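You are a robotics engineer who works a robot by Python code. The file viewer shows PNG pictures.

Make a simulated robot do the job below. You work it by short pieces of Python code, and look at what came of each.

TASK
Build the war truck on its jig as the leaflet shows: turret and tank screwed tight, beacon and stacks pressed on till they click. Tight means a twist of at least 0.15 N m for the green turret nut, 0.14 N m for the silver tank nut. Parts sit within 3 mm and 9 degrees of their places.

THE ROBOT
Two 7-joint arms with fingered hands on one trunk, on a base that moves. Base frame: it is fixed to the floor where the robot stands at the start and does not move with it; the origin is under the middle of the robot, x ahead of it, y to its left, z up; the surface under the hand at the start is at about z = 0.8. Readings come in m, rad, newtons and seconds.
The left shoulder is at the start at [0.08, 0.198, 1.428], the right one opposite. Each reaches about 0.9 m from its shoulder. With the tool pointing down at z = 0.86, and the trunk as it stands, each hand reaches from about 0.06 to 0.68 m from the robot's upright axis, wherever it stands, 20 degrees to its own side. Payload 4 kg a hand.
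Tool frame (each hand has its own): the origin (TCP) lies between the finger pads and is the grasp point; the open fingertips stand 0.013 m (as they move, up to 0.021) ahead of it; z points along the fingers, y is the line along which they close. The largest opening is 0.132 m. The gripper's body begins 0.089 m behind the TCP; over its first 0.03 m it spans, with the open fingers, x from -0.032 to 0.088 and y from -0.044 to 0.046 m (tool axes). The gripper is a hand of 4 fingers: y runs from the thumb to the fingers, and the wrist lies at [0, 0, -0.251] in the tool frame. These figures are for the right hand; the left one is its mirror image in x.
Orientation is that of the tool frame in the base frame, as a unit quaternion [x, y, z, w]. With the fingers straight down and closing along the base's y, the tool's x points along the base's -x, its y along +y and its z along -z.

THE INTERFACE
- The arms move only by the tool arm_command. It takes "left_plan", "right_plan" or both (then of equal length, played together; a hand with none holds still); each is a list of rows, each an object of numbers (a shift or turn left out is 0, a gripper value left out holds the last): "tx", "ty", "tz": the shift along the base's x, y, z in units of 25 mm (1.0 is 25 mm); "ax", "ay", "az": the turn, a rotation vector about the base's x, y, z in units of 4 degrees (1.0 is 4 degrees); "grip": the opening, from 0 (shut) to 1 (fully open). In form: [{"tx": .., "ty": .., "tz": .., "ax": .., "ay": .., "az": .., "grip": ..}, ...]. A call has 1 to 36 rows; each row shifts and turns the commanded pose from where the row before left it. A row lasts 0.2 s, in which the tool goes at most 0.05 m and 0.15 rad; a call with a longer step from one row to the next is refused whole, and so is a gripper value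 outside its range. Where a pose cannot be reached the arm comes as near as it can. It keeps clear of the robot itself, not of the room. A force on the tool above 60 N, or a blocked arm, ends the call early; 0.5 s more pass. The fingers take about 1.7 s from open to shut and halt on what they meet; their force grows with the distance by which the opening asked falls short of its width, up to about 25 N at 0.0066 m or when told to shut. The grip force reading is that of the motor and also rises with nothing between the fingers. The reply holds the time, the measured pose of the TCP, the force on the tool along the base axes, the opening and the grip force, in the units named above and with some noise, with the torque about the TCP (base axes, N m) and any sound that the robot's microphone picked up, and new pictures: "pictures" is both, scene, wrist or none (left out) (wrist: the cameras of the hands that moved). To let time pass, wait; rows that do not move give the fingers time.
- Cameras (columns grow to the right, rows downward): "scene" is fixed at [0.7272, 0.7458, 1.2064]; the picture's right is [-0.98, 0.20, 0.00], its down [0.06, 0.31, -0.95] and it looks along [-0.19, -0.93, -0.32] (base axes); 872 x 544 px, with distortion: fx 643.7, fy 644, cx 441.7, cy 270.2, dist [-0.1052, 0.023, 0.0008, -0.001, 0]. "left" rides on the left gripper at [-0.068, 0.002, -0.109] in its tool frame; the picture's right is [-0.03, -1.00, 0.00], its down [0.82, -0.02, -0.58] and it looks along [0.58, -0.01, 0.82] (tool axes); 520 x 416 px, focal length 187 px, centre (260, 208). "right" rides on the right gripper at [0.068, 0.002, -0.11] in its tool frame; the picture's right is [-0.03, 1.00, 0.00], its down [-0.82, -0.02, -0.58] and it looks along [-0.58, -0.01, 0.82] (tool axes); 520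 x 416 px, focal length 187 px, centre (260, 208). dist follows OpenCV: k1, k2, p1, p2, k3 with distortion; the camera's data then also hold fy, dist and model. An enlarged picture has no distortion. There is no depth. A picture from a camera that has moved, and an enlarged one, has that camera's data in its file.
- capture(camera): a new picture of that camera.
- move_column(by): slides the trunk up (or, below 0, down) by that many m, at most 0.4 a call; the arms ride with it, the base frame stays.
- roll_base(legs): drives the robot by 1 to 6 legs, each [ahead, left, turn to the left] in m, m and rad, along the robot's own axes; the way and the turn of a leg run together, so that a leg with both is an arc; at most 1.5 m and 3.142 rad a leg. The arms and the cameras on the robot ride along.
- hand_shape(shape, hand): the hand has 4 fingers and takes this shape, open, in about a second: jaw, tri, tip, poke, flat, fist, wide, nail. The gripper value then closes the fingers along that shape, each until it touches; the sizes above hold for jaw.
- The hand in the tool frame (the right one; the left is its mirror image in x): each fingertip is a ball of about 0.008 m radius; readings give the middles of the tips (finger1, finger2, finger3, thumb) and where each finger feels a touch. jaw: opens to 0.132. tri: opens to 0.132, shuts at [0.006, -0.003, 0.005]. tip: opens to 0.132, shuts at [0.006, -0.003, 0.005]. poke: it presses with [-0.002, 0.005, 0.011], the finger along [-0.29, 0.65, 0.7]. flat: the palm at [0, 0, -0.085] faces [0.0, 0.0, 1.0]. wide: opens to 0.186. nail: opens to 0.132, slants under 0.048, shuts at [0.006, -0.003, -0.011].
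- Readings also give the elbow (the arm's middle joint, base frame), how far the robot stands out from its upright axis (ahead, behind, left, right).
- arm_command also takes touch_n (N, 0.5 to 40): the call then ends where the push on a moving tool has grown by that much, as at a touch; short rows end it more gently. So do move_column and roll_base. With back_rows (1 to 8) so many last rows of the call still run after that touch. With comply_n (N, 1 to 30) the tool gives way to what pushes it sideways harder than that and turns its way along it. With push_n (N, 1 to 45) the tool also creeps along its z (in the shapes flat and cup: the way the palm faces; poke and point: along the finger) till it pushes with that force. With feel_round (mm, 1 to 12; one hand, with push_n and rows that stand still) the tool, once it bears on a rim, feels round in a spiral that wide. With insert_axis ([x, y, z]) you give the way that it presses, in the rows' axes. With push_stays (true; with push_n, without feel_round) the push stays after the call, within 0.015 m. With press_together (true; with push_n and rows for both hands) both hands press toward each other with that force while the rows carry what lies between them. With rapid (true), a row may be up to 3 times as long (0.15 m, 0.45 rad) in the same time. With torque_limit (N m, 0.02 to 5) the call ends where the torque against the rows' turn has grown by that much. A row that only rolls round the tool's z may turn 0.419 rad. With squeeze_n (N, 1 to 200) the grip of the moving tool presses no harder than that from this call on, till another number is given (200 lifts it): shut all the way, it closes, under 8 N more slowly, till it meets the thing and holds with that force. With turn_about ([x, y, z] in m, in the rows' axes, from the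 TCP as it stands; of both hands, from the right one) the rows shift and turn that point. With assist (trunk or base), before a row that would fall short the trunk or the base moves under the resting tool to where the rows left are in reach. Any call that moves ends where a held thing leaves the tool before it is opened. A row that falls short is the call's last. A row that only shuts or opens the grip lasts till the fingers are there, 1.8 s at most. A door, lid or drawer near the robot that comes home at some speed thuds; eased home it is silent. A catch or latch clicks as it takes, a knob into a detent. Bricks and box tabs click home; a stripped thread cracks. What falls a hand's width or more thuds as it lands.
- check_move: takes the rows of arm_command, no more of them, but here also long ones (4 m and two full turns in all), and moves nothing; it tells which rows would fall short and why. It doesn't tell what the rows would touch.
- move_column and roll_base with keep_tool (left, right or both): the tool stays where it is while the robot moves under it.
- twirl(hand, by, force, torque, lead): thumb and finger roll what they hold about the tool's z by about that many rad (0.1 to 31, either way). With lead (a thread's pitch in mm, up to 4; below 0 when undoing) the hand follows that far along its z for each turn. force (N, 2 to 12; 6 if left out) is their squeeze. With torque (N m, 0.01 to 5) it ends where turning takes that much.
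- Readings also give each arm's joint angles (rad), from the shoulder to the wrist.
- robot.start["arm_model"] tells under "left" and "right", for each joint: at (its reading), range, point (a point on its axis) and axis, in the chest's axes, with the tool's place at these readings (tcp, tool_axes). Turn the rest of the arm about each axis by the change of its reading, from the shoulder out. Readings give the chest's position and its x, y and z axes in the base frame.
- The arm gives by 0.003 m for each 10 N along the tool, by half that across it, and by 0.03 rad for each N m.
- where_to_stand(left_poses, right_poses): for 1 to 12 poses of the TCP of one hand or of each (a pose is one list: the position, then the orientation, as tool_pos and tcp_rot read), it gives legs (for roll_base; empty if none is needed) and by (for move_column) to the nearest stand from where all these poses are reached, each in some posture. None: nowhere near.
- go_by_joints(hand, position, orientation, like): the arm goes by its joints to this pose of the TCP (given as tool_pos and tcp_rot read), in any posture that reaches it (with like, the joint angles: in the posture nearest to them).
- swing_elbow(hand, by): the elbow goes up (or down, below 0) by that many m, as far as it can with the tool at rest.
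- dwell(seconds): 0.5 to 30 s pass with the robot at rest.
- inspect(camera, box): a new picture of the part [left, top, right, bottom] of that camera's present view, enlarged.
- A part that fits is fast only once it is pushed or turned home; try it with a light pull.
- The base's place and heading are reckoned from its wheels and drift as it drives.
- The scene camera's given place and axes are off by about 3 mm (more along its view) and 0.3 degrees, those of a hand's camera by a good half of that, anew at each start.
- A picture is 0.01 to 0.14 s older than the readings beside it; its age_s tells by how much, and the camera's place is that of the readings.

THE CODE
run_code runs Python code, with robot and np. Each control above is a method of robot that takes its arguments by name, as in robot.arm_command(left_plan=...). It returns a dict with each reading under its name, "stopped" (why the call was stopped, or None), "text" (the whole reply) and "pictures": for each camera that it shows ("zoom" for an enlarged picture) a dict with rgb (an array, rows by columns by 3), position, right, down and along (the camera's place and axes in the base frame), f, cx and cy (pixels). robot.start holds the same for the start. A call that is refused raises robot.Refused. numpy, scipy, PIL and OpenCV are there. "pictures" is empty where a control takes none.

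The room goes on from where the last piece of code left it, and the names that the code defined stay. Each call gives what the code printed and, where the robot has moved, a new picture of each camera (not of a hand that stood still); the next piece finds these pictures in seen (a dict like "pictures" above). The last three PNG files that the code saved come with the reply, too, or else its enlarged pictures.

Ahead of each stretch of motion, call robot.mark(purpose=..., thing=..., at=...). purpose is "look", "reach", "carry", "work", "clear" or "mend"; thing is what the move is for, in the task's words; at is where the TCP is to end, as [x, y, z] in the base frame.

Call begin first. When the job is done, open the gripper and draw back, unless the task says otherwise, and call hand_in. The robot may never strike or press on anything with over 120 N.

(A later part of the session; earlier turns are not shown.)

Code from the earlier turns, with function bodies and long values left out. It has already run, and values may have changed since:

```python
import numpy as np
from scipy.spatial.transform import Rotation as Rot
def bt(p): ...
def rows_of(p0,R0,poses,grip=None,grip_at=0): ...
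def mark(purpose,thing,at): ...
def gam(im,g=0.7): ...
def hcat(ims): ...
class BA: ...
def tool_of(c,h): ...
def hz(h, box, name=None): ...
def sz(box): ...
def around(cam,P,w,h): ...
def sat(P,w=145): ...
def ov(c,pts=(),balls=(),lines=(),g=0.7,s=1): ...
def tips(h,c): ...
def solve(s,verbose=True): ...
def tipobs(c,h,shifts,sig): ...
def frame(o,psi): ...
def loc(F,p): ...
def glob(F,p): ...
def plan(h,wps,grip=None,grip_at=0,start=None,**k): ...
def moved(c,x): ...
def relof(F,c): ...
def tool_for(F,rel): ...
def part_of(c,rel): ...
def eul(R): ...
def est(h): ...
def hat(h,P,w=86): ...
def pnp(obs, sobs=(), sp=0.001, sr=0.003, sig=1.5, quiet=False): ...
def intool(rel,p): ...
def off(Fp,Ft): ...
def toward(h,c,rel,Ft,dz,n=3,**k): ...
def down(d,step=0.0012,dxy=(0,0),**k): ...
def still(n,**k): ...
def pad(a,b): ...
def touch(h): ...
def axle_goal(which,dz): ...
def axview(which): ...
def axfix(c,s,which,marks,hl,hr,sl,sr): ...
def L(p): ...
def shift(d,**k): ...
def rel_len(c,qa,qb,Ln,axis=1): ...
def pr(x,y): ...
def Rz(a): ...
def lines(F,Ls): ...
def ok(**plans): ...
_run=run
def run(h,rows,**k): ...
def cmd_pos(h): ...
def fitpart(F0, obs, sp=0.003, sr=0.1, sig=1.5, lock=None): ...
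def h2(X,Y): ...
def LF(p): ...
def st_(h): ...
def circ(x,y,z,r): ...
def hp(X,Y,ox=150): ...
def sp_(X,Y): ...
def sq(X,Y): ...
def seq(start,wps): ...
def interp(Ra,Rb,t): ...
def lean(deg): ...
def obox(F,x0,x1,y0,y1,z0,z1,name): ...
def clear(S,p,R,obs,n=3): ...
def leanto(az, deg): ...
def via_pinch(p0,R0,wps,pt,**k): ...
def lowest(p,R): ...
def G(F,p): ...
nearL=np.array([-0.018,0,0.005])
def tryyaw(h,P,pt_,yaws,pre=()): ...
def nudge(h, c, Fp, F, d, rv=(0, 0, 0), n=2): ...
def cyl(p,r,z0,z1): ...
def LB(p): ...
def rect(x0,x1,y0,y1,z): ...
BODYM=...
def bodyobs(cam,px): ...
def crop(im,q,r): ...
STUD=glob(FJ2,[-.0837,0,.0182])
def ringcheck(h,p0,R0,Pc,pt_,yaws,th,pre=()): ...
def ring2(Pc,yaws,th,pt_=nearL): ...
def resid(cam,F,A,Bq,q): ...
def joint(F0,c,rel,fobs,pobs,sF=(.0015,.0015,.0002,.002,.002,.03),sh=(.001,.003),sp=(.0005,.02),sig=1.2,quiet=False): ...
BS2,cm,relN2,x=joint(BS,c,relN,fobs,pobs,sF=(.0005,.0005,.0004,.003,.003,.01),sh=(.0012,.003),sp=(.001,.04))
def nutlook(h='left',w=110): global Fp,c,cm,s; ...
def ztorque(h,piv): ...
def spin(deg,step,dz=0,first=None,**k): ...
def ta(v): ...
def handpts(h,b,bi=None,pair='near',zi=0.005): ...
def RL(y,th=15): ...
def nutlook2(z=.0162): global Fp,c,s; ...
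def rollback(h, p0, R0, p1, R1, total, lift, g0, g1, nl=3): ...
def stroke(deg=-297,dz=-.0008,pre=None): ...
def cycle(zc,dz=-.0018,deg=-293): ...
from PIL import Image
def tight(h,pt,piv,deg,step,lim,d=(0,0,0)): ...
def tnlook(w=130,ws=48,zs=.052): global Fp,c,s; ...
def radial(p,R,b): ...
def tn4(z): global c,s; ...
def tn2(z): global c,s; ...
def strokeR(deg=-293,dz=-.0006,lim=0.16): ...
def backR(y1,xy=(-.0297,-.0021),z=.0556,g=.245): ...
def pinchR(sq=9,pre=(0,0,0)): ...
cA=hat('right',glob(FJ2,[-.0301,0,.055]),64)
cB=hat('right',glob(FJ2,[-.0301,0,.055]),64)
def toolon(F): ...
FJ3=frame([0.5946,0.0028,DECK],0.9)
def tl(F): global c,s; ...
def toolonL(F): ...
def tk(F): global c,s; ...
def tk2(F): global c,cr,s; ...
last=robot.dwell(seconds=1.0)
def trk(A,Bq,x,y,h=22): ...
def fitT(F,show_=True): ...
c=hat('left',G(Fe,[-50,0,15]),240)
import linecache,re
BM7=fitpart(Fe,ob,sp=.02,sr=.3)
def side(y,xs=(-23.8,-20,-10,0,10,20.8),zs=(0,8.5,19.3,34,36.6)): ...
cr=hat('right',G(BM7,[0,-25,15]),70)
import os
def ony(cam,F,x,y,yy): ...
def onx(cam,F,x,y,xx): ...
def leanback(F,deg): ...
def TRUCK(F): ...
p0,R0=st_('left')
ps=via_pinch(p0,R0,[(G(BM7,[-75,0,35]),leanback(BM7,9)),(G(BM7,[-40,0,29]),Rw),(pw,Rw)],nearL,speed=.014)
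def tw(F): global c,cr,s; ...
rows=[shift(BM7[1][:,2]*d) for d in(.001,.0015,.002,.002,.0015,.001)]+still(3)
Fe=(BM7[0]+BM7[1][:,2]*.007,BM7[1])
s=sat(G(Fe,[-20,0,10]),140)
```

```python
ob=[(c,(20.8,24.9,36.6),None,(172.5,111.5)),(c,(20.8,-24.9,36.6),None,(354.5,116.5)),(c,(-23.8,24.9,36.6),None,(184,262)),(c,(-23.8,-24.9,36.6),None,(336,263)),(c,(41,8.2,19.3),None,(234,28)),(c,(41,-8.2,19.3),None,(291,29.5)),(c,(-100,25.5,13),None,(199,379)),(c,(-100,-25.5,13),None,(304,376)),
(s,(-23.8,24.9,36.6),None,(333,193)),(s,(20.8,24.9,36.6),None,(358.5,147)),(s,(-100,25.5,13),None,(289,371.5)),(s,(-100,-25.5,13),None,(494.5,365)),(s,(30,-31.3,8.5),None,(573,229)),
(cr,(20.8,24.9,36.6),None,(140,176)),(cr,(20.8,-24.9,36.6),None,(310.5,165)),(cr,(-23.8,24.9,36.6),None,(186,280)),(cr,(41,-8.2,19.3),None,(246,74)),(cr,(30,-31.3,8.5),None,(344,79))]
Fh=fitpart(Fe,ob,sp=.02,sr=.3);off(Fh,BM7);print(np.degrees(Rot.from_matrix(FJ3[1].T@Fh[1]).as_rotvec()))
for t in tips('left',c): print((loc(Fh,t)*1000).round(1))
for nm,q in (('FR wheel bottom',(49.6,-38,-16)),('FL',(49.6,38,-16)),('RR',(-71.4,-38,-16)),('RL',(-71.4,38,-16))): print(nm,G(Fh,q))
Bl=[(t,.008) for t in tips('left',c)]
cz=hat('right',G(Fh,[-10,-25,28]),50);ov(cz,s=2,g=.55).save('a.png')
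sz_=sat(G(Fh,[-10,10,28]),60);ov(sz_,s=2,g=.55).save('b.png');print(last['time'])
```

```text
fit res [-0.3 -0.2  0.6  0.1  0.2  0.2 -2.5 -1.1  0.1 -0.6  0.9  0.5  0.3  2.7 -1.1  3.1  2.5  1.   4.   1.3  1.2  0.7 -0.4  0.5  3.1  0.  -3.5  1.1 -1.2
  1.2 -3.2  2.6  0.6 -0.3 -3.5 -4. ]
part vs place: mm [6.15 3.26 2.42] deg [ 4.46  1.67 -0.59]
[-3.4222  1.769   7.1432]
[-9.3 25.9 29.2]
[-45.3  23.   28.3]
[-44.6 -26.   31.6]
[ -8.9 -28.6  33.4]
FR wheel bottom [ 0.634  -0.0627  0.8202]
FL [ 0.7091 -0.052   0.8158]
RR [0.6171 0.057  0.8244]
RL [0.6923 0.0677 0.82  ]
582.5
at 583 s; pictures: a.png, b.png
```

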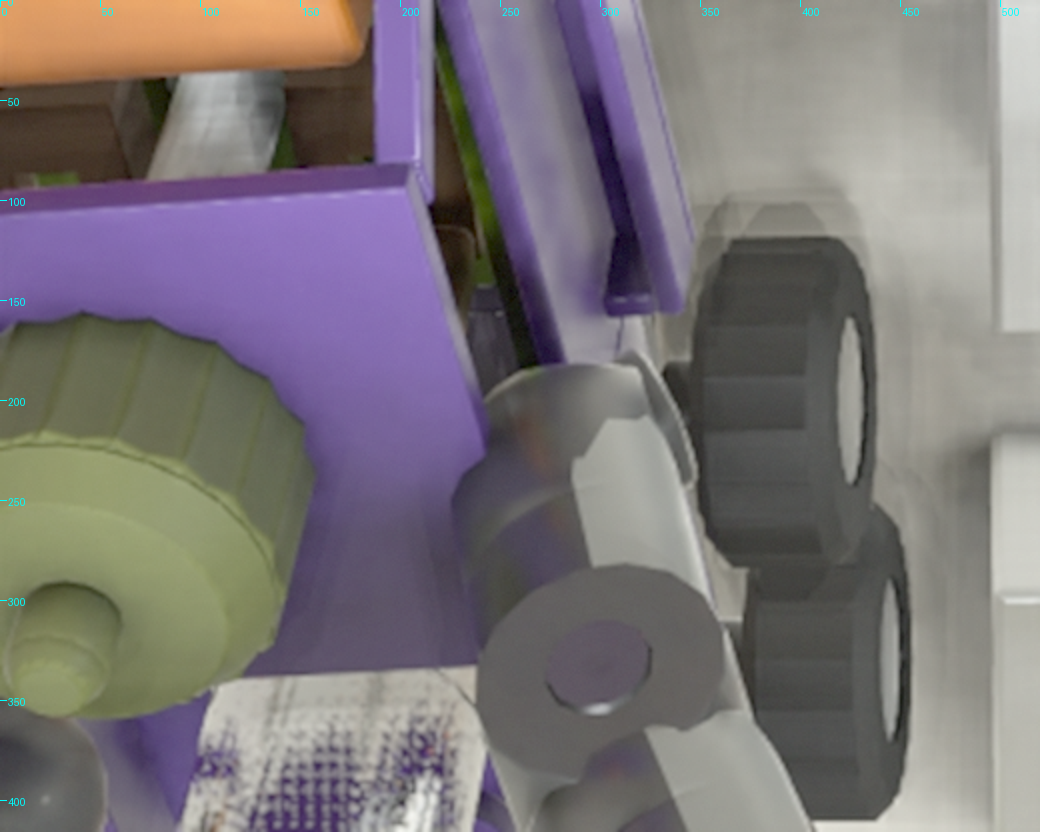

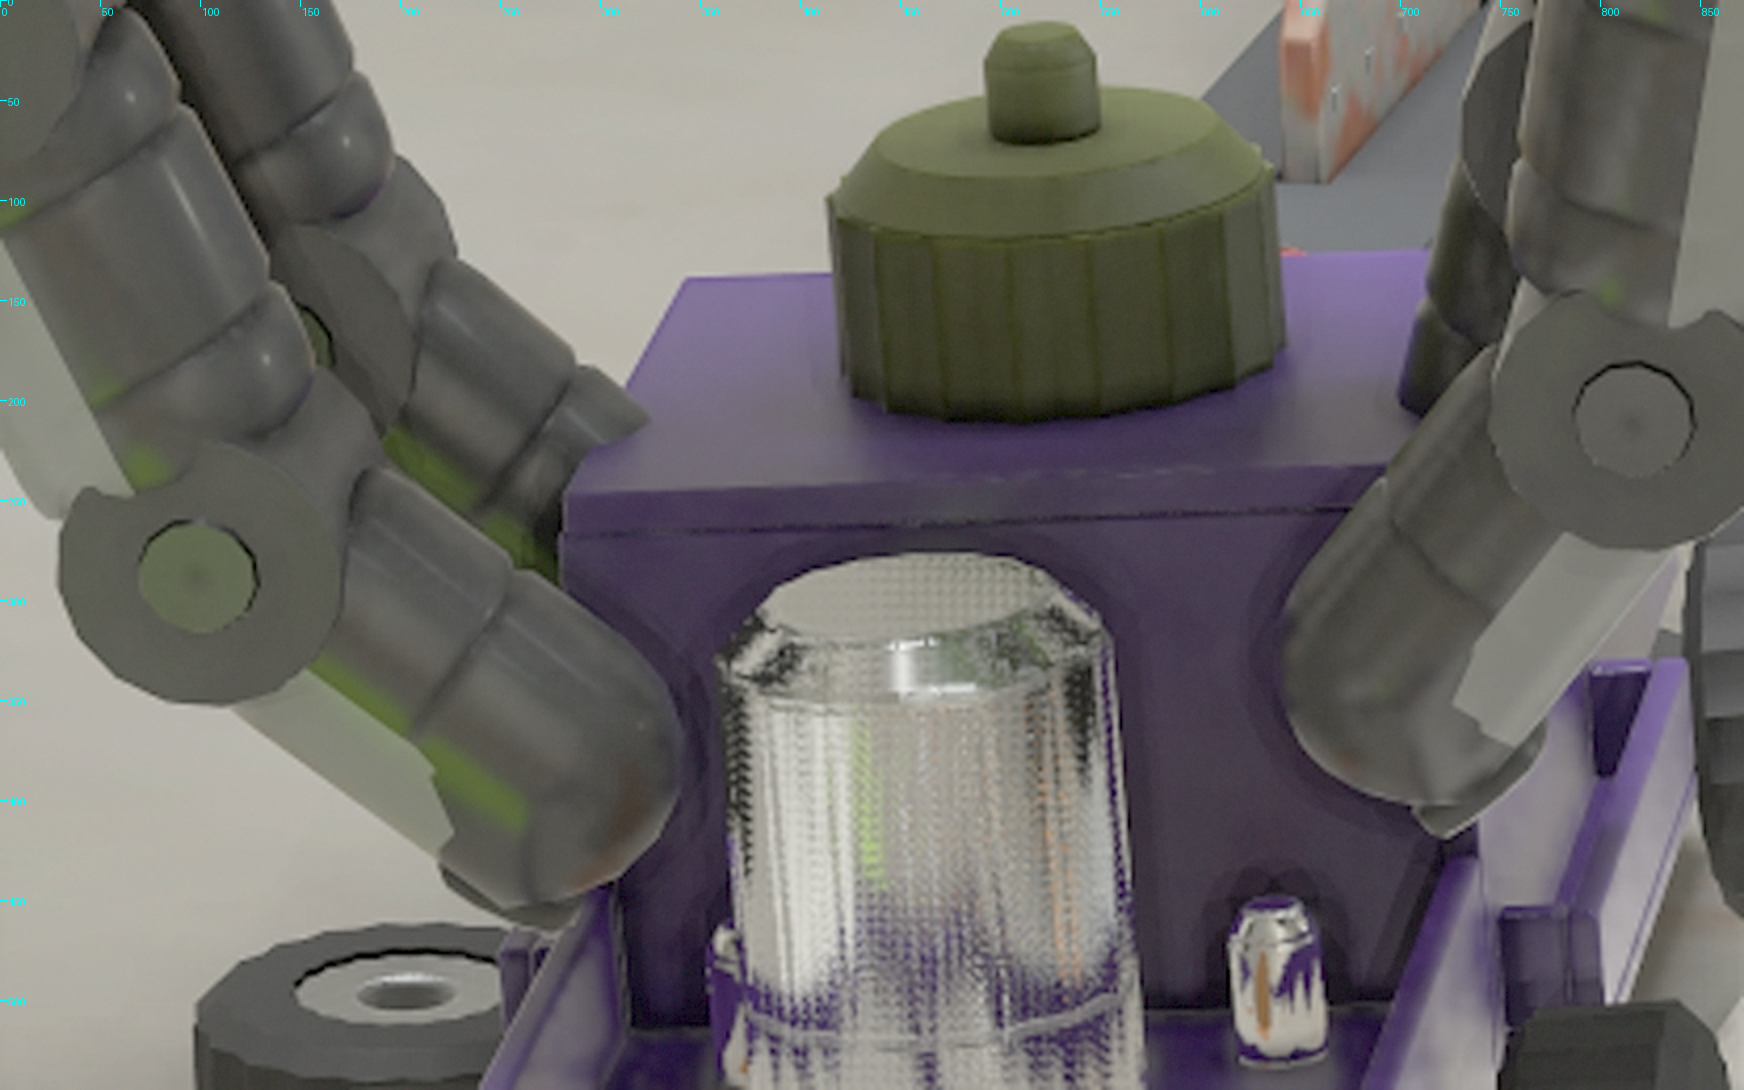

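```python
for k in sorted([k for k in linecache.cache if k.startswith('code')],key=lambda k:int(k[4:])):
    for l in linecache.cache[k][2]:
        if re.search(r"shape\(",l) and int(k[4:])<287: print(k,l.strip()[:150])
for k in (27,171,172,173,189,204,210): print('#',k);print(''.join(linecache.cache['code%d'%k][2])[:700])
ims=[]
for nm in ('cb','cBh','cP1','n1'):
    v=globals()[nm];print(nm,v['rgb'].shape);im=Image.fromarray(gam(v['rgb'],.6)) if not isinstance(gam(v['rgb'],.6),Image.Image) else gam(v['rgb'],.6);ims.append(im.resize((500,int(500*im.height/im.width))))
hcat(ims).save('a.png')
```

```text
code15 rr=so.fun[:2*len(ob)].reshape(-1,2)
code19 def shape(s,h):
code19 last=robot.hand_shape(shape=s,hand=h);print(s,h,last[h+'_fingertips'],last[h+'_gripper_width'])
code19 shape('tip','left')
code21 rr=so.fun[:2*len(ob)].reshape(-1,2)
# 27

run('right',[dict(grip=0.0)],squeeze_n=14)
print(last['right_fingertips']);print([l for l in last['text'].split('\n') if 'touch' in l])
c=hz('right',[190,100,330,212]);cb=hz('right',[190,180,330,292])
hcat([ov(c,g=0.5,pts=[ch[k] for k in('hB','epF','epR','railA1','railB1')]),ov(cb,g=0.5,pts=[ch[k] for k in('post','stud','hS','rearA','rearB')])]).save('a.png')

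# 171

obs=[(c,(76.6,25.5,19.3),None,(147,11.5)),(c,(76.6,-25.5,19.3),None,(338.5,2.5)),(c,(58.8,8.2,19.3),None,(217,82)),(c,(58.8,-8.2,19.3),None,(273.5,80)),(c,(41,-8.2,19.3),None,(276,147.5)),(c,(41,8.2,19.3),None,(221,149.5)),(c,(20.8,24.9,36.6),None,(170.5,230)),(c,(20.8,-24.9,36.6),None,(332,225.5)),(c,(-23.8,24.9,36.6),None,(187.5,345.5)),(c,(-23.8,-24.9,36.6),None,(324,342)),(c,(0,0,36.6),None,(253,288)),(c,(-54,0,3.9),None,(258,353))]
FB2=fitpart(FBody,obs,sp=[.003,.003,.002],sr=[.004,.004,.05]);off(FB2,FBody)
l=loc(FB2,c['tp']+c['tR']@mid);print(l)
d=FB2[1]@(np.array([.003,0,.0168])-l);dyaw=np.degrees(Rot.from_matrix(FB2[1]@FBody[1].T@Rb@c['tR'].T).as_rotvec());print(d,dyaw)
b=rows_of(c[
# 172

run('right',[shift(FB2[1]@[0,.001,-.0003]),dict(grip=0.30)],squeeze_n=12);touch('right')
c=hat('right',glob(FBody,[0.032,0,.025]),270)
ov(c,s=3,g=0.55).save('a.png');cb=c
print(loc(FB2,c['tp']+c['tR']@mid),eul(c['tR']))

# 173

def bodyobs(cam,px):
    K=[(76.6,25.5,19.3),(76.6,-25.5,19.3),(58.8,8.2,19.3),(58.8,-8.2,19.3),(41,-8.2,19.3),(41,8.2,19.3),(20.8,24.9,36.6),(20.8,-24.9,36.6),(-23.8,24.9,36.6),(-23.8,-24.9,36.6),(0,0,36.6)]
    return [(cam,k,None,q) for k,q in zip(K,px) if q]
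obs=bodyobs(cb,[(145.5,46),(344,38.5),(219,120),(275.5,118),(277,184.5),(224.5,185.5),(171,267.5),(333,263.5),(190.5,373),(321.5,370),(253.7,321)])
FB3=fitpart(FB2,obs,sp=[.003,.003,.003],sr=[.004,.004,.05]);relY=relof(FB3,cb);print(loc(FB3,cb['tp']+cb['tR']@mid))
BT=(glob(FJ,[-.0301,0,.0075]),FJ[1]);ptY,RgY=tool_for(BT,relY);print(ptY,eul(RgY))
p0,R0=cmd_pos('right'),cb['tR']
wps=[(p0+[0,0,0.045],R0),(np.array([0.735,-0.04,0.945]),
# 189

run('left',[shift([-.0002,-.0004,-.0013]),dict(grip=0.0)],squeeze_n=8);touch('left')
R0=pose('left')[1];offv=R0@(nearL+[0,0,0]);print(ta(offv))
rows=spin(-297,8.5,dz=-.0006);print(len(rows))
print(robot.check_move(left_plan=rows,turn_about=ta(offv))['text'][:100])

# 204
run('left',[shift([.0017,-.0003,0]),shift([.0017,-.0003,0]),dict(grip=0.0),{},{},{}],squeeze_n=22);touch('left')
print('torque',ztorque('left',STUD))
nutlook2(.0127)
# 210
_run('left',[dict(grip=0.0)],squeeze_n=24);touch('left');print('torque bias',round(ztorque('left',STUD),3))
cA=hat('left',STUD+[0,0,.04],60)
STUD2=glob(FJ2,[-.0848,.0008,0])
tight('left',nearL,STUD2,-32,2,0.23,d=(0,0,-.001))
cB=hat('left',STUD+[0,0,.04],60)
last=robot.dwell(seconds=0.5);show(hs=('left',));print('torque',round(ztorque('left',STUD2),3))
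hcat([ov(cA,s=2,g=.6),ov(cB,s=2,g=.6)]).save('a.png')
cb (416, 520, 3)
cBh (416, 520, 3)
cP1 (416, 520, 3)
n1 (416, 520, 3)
at 583 s; pictures: a.png
```

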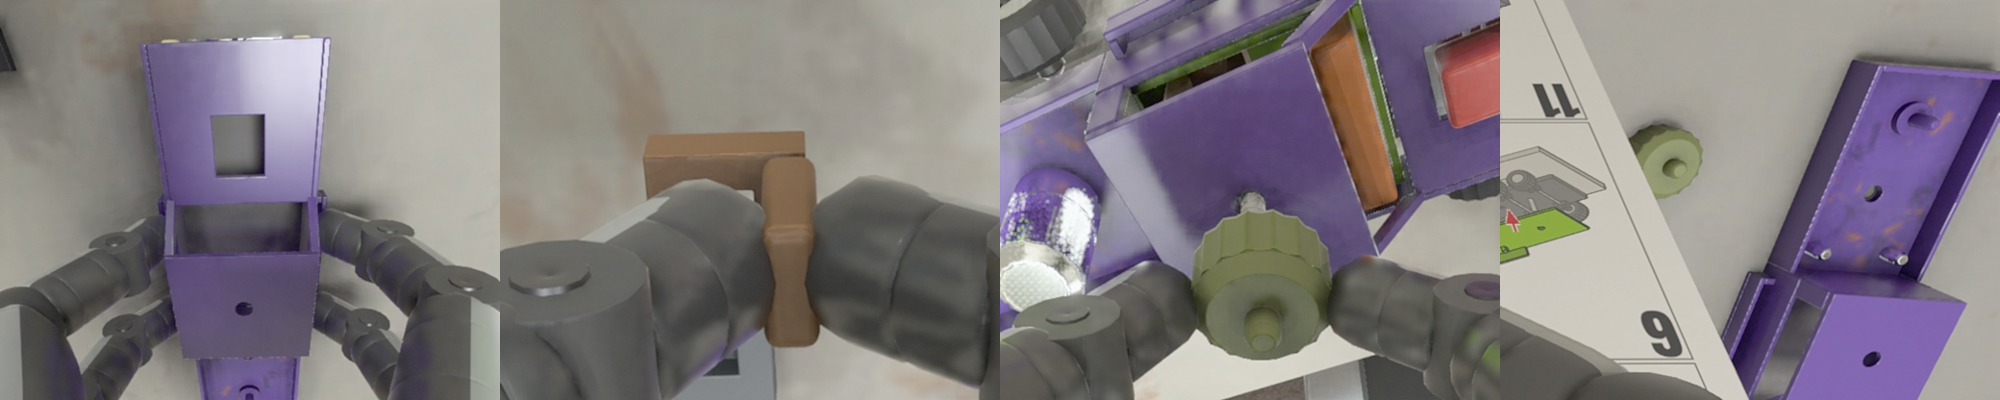

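```python
hcat([ov(cA,s=2,g=.6),ov(cB,s=1,g=.6)]).save('a.png')
print(last['text'])
```

```text
time: 582.5
left_tool_pos: [0.6171, -0.2402, 0.8725]
left_tcp_rot: [0.786, 0.614, -0.056, -0.039]
left_wrist_force: [-0.1, 0.2, -2.1]
left_mean force: [-0.03, -0.32, -3.18]
left_moment: [0.05, 0.04, -0.01]
left_gripper_width: 0.0357
left_grip_force: 0.4
left_shape: tip
left_fingertips: [[-0.0178, 0.0277, 0.0062], [0.0182, 0.0251, 0.0046], [0.0178, -0.024, 0.0049], [-0.0179, -0.0269, 0.006]]
left_touch: [[-0.0192, 0.0271, 0.0007], -, -, [-0.0184, -0.0233, 0.0052]]
left_joint angles: [-0.431, 0.379, 0.237, 1.19, 2.328, 2.421, 2.827]
left_elbow: [0.4424, -0.0129, 1.0876]
right_tool_pos: [0.5141, -0.3637, 0.9344]
right_tcp_rot: [-0.567, 0.824, 0.002, -0.001]
right_wrist_force: [-0.6, 0.3, 0.0]
right_mean force: [-0.19, 0.4, -0.37]
right_moment: [0.01, 0.0, -0.01]
right_gripper_width: 0.0815
right_grip_force: 0.0
right_shape: jaw
right_fingertips: [[0.0177, 0.0491, 0.0046], [-0.0184, 0.05, 0.0054], [-0.0179, -0.0486, 0.0044], [0.0188, -0.0486, 0.0058]]
right_joint angles: [-0.054, -0.401, 1.138, 1.223, 2.103, 2.569, -1.014]
right_elbow: [0.2312, -0.2629, 1.106]
left joints allow a turn about the tool's z of: [5.934, -0.175]
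trunk travel left (down, up): [-0.769, 0.071]
robot x, y, heading: [0.1644, -0.024, -0.395]
stands out: [0.59, 0.275, 0.287, 0.275]
chest position: [0.1661, -0.0289, 1.3606]
chest axes: [[0.924, -0.3825, -0.0025], [0.3825, 0.924, 0.0006], [0.002, -0.0015, 1.0]]
at 583 s; pictures: a.png
```

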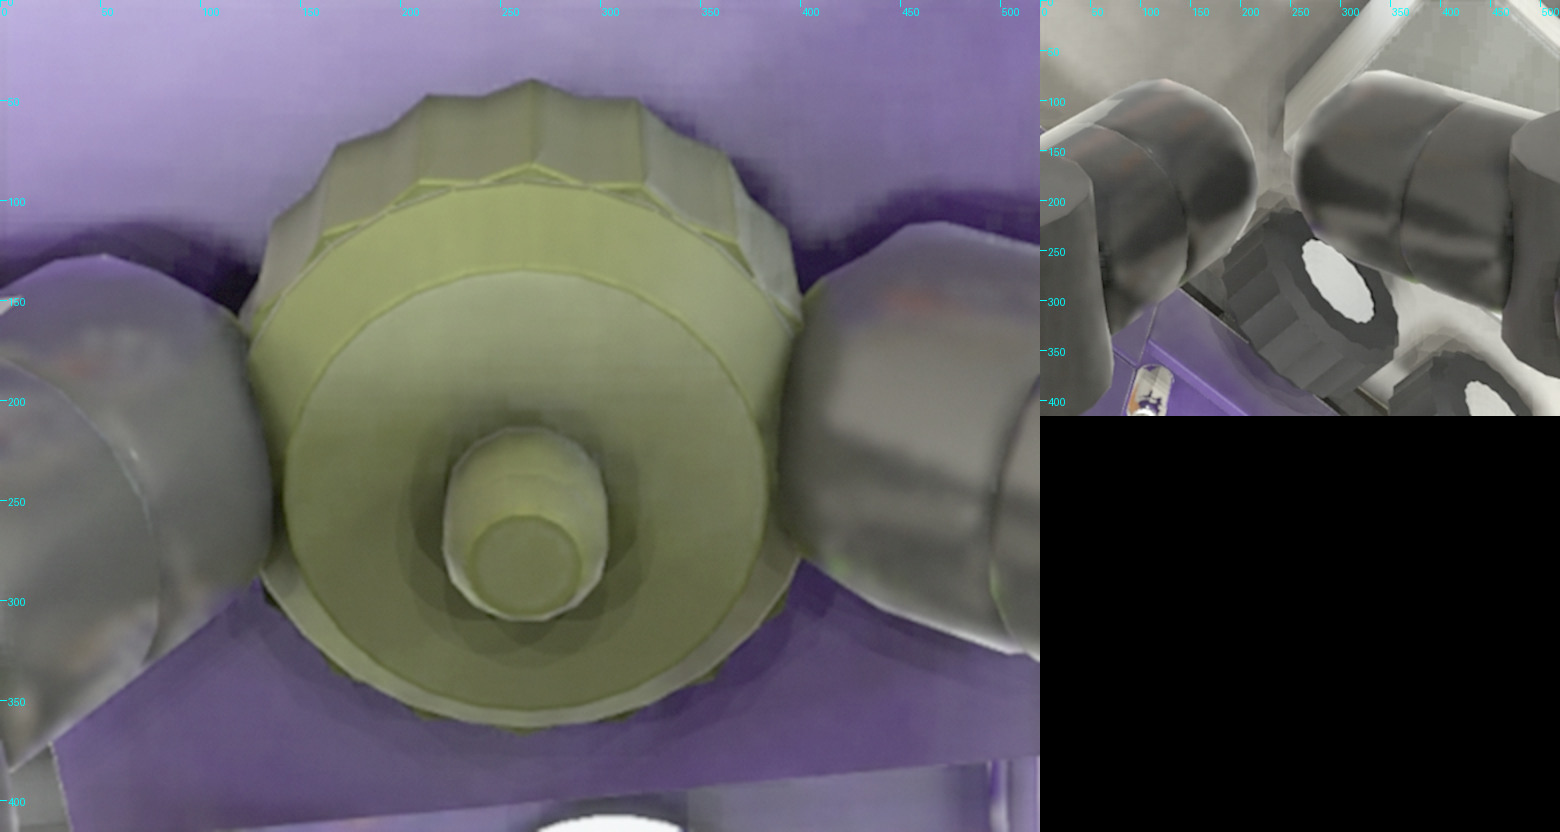

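```python
import glob as gl,json
fs=sorted(gl.glob('pics/*_left.png'),key=lambda f:int(os.path.basename(f).split('_')[0]));print(len(fs),fs[-3:])
sel=[]
for f in fs:
    j=json.load(open(f[:-4]+'.json'));p=bt(np.array(j['position']))
    if np.linalg.norm(p[:2]-STUD[:2])<.075 and abs(p[2]-.995)<.02: sel.append((f,p.round(3)))
print(len(sel));print(sel[-30:])
ims=[Image.open(f).crop((200,120,320,230)).resize((360,330),Image.BICUBIC) for f,p in sel[-45::3]]
W=Image.new('RGB',(1800,990))
for i,im in enumerate(ims[:15]): W.paste(im,(360*(i%5),330*(i//5)))
W.save('a.png')
```

```text
344 ['pics/1800_left.png', 'pics/1803_left.png', 'pics/1812_left.png']
41
[('pics/1106_left.png', array([0.613, 0.047, 1.013])), ('pics/1115_left.png', array([0.611, 0.049, 1.007])), ('pics/1121_left.png', array([0.611, 0.049, 1.007])), ('pics/1124_left.png', array([0.564, 0.057, 1.005])), ('pics/1130_left.png', array([0.564, 0.057, 1.005])), ('pics/1134_left.png', array([0.564, 0.057, 1.005])), ('pics/1138_left.png', array([0.564, 0.057, 1.005])), ('pics/1266_left.png', array([0.626, 0.031, 0.992])), ('pics/1272_left.png', array([0.626, 0.031, 0.992])), ('pics/1275_left.png', array([0.633, 0.029, 0.991])), ('pics/1281_left.png', array([0.633, 0.029, 0.991])), ('pics/1285_left.png', array([0.587, 0.021, 0.991])), ('pics/1291_left.png', array([0.587, 0.021, 0.991])), ('pics/1293_left.png', array([0.587, 0.021, 0.991])), ('pics/1296_left.png', array([0.587, 0.021, 0.991])), ('pics/1299_left.png', array([0.566, 0.025, 0.991])), ('pics/1302_left.png', array([0.566, 0.025, 0.991])), ('pics/1306_left.png', array([0.566, 0.025, 0.991])), ('pics/1307_left.png', array([0.566, 0.025, 0.991])), ('pics/1308_left.png', array([0.566, 0.025, 0.991])), ('pics/1314_left.png', array([0.566, 0.025, 0.991])), ('pics/1317_left.png',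 array([0.62 , 0.028, 0.993])), ('pics/1323_left.png', array([0.62 , 0.028, 0.993])), ('pics/1325_left.png', array([0.62 , 0.028, 0.993])), ('pics/1329_left.png', array([0.59 , 0.024, 0.991])), ('pics/1332_left.png', array([0.59 , 0.024, 0.991])), ('pics/1335_left.png', array([0.58 , 0.026, 0.991])), ('pics/1338_left.png', array([0.58 , 0.026, 0.991])), ('pics/1344_left.png', array([0.58 , 0.026, 0.991])), ('pics/1350_left.png', array([0.58 , 0.026, 0.991]))]
at 583 s; pictures: a.png
```

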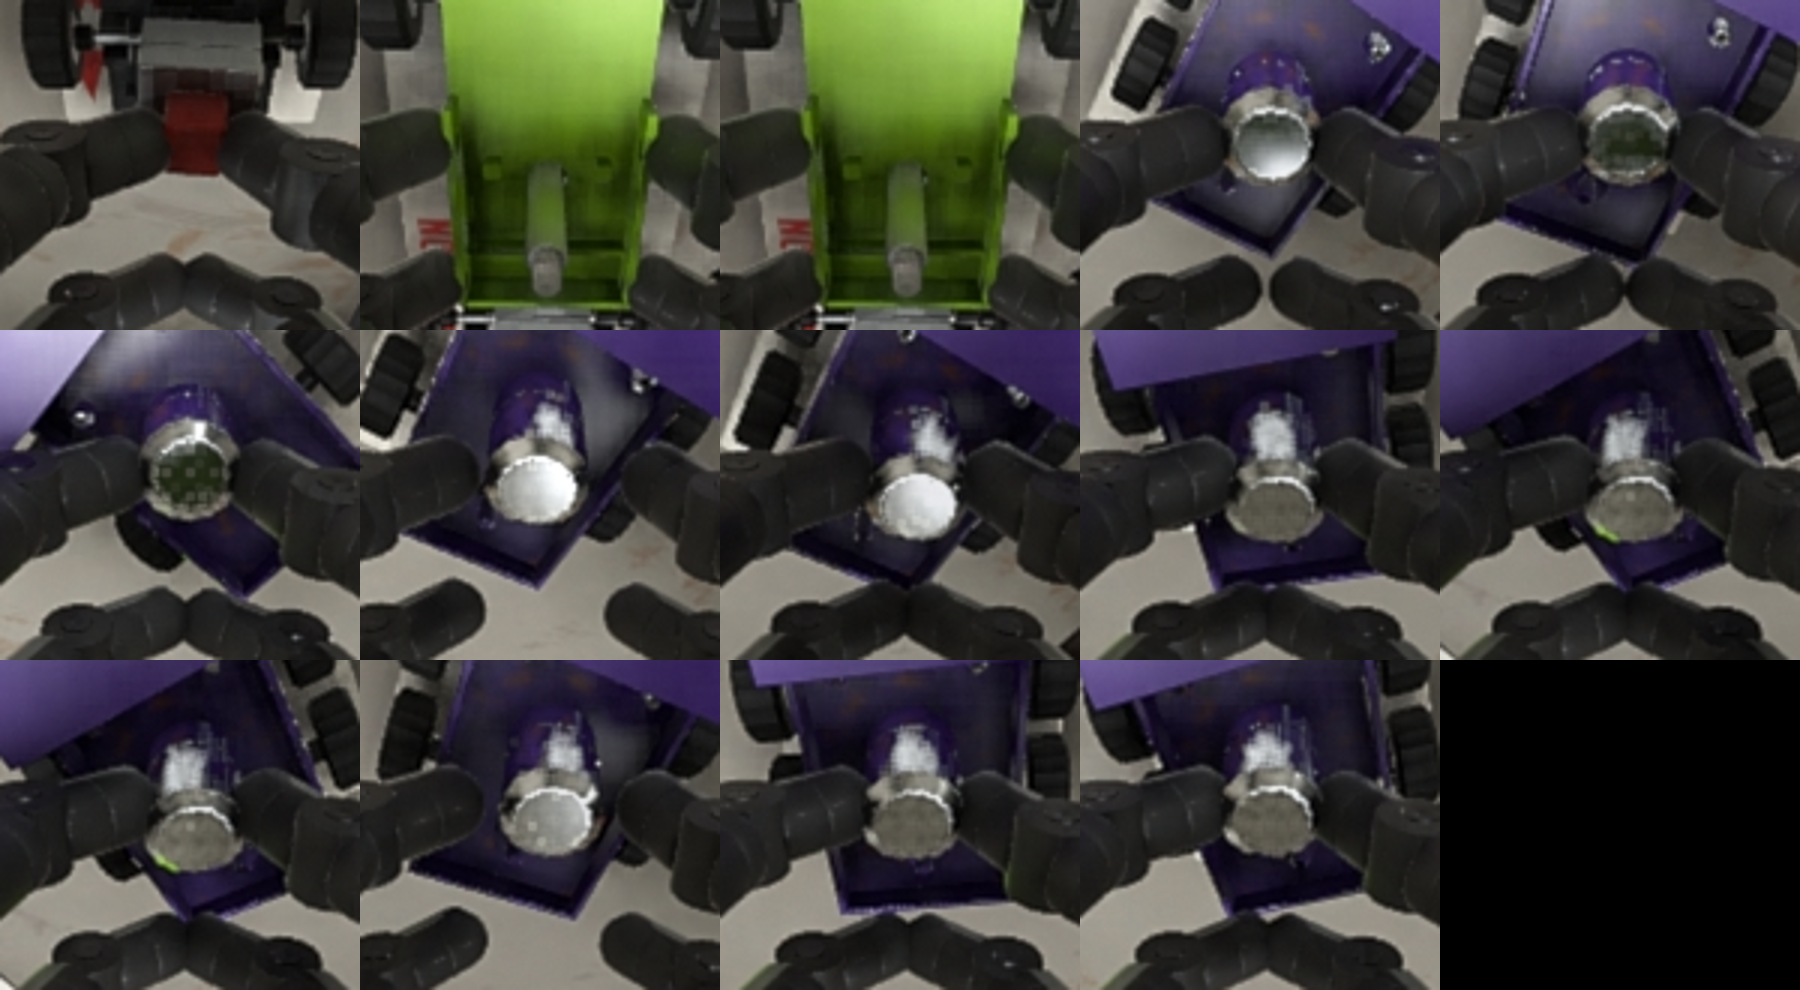

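```python
print([os.path.basename(f) for f in fs[-16:]])
rec=[f for f in fs if int(os.path.basename(f).split('_')[0])>1670]
ims=[Image.open(f).crop((170,130,350,290)).resize((630,560),Image.BICUBIC) for f in ['pics/1338_left.png','pics/1296_left.png']+rec[2:10:2]]
W=Image.new('RGB',(1890,1120))
for i,im in enumerate(ims[:6]): W.paste(Image.fromarray((255*(np.array(im.convert('RGB'))/255.)**.6).astype(np.uint8)),(630*(i%3),560*(i//3)))
W.save('a.png');print(rec[2:10:2])
```

```text
['1739_left.png', '1744_left.png', '1745_left.png', '1753_left.png', '1757_left.png', '1761_left.png', '1762_left.png', '1767_left.png', '1777_left.png', '1779_left.png', '1782_left.png', '1790_left.png', '1792_left.png', '1800_left.png', '1803_left.png', '1812_left.png']
['pics/1683_left.png', 'pics/1691_left.png', 'pics/1700_left.png', 'pics/1703_left.png']
at 583 s; pictures: a.png
```

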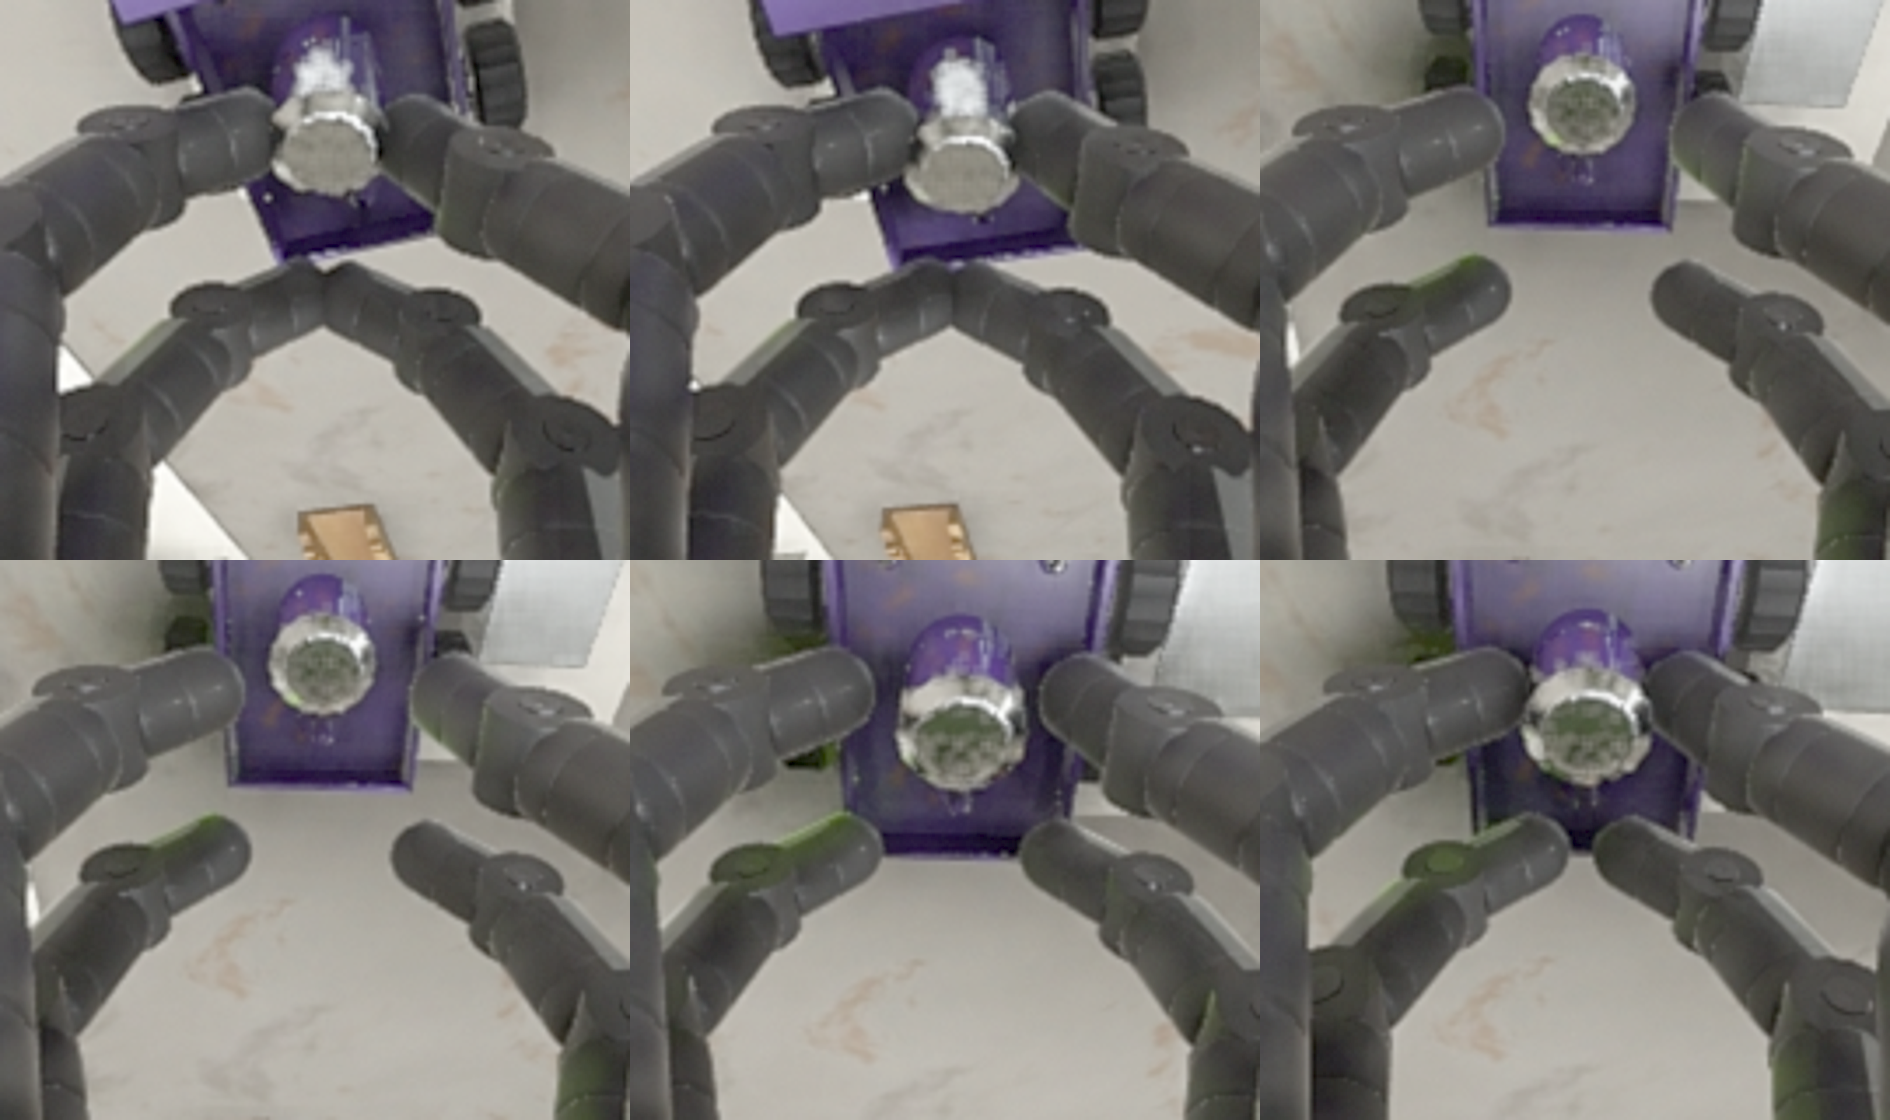

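```python
for nm in [k for k,v in globals().items() if isinstance(v,tuple) and len(v)==2 and isinstance(v[0],np.ndarray) and v[0].shape==(3,) and isinstance(v[1],np.ndarray) and v[1].shape==(3,3)]:
    v=globals()[nm];l=loc(BS2,v[0])*1000
    if np.abs(l).max()<90: print(nm,l.round(1),np.degrees(Rot.from_matrix(BS2[1].T@v[1]).as_rotvec()).round(0))
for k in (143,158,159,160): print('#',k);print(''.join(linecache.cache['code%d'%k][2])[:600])
Image.fromarray(np.zeros((8,8,3),np.uint8)).save('t.png')
```

```text
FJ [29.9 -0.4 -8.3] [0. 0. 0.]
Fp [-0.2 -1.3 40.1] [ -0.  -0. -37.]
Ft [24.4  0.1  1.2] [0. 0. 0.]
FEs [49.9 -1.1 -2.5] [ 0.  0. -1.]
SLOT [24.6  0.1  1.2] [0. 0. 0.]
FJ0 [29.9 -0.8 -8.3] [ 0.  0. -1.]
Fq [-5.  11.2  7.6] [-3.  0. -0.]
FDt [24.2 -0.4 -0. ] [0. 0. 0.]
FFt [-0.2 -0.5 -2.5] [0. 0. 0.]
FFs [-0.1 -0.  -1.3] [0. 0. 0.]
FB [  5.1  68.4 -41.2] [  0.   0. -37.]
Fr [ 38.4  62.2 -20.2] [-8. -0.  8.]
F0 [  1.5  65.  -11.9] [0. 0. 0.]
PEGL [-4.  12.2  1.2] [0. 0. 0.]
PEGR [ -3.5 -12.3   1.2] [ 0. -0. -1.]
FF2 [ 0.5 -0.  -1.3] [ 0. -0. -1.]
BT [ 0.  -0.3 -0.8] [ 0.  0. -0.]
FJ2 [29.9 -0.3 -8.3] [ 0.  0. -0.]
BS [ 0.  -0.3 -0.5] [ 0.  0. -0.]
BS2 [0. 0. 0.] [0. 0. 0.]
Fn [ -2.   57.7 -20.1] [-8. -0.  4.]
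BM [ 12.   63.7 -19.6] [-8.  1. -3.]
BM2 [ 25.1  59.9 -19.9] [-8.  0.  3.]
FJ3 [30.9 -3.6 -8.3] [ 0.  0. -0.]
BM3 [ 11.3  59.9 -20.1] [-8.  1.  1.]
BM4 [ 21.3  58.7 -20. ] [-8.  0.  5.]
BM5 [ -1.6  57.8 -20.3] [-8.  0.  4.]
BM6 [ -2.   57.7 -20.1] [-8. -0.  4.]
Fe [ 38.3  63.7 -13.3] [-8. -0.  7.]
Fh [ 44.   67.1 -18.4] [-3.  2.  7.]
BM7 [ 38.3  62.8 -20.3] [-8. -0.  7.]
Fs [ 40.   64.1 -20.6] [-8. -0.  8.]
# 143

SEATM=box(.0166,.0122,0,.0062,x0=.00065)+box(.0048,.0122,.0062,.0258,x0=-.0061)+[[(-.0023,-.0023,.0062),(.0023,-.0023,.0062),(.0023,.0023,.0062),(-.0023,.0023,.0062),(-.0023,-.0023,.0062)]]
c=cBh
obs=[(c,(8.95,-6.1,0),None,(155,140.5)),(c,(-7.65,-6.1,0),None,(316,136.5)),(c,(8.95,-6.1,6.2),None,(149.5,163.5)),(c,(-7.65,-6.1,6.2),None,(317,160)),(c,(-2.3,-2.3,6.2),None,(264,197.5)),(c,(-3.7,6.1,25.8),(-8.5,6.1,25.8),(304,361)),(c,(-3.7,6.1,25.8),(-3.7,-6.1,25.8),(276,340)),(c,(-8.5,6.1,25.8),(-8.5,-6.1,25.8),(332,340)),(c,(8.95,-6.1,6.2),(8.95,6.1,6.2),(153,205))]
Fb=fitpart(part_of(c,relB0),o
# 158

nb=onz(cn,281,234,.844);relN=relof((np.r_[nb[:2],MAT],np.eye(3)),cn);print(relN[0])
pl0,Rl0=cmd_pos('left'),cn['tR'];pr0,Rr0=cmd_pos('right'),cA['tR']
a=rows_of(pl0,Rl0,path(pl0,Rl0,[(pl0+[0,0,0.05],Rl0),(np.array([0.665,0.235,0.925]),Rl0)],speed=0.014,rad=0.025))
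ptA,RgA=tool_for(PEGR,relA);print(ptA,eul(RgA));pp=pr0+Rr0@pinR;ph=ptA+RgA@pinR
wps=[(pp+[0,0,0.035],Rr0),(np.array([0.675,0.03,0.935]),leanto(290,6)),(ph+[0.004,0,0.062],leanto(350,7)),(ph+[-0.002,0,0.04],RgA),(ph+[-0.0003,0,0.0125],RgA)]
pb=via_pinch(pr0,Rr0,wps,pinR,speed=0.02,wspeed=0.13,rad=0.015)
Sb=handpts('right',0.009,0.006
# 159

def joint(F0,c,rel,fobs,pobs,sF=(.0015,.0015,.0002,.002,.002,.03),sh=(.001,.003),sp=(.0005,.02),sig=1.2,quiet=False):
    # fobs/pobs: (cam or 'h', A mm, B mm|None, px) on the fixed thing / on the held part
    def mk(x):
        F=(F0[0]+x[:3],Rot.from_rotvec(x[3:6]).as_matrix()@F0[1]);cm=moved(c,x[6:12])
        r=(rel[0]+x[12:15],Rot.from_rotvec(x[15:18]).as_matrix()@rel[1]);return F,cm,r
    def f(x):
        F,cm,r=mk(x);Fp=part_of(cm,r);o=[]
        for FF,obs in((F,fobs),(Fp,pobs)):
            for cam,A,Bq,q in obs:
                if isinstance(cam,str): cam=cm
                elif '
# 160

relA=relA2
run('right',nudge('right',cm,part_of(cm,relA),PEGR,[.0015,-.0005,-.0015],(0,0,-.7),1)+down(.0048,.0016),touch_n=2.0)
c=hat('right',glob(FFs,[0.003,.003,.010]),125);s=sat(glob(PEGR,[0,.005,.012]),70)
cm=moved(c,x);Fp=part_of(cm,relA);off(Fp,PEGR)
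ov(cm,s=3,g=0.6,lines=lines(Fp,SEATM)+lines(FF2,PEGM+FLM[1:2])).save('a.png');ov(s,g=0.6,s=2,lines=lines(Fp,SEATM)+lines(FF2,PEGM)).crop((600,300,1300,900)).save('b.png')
at 583 s; pictures: t.png
```

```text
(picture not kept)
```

```python
ex,ez=BM7[1][:,0],BM7[1][:,2]
rows=[shift(-ex*a-ez*b) for a,b in((.0015,.0005),(.003,.001),(.003,.0015),(.003,.002),(.002,.002),(.001,.0015),(.0005,.001))]+still(2)
run('left',rows);touch('left');print(last['left_mean force'])
Fe=(BM7[0]-ex*.006,BM7[1]);tw(Fe)
s=sat(G(Fe,[-20,0,10]),140);ov(s,s=2,g=.65,lines=lines(Fe,BODYM[:3])).save('b.png')
```

```text
t 584.5 stopped: None
left [0.6593 0.0318 0.8642] yaw,pitch,roll [-80.9   7.   -3.6] F [0.8 0.2 1.3] M [-0.05 -0.02  0.01] w 0.0353 gf 0.2 q [-0.4   0.35  0.24  1.22  2.34  2.41  2.81]
["left joints allow a turn about the tool's z of: [5.934, -0.175]"]
[[-0.0179, 0.0262, 0.0054], [0.0182, 0.0251, 0.0046], [0.0178, -0.024, 0.0049], [-0.0177, -0.0255, 0.0052]] ['left_touch: [[-0.0158, 0.0277, 0.0064], -, -, -]']
[0.37, -0.21, 1.46]
pinch in body [-11.2  -0.8  26.1] cmd [-10.6  -0.4  26.3]
at 585 s; pictures: scene, left, a.png, c.png, b.png
```

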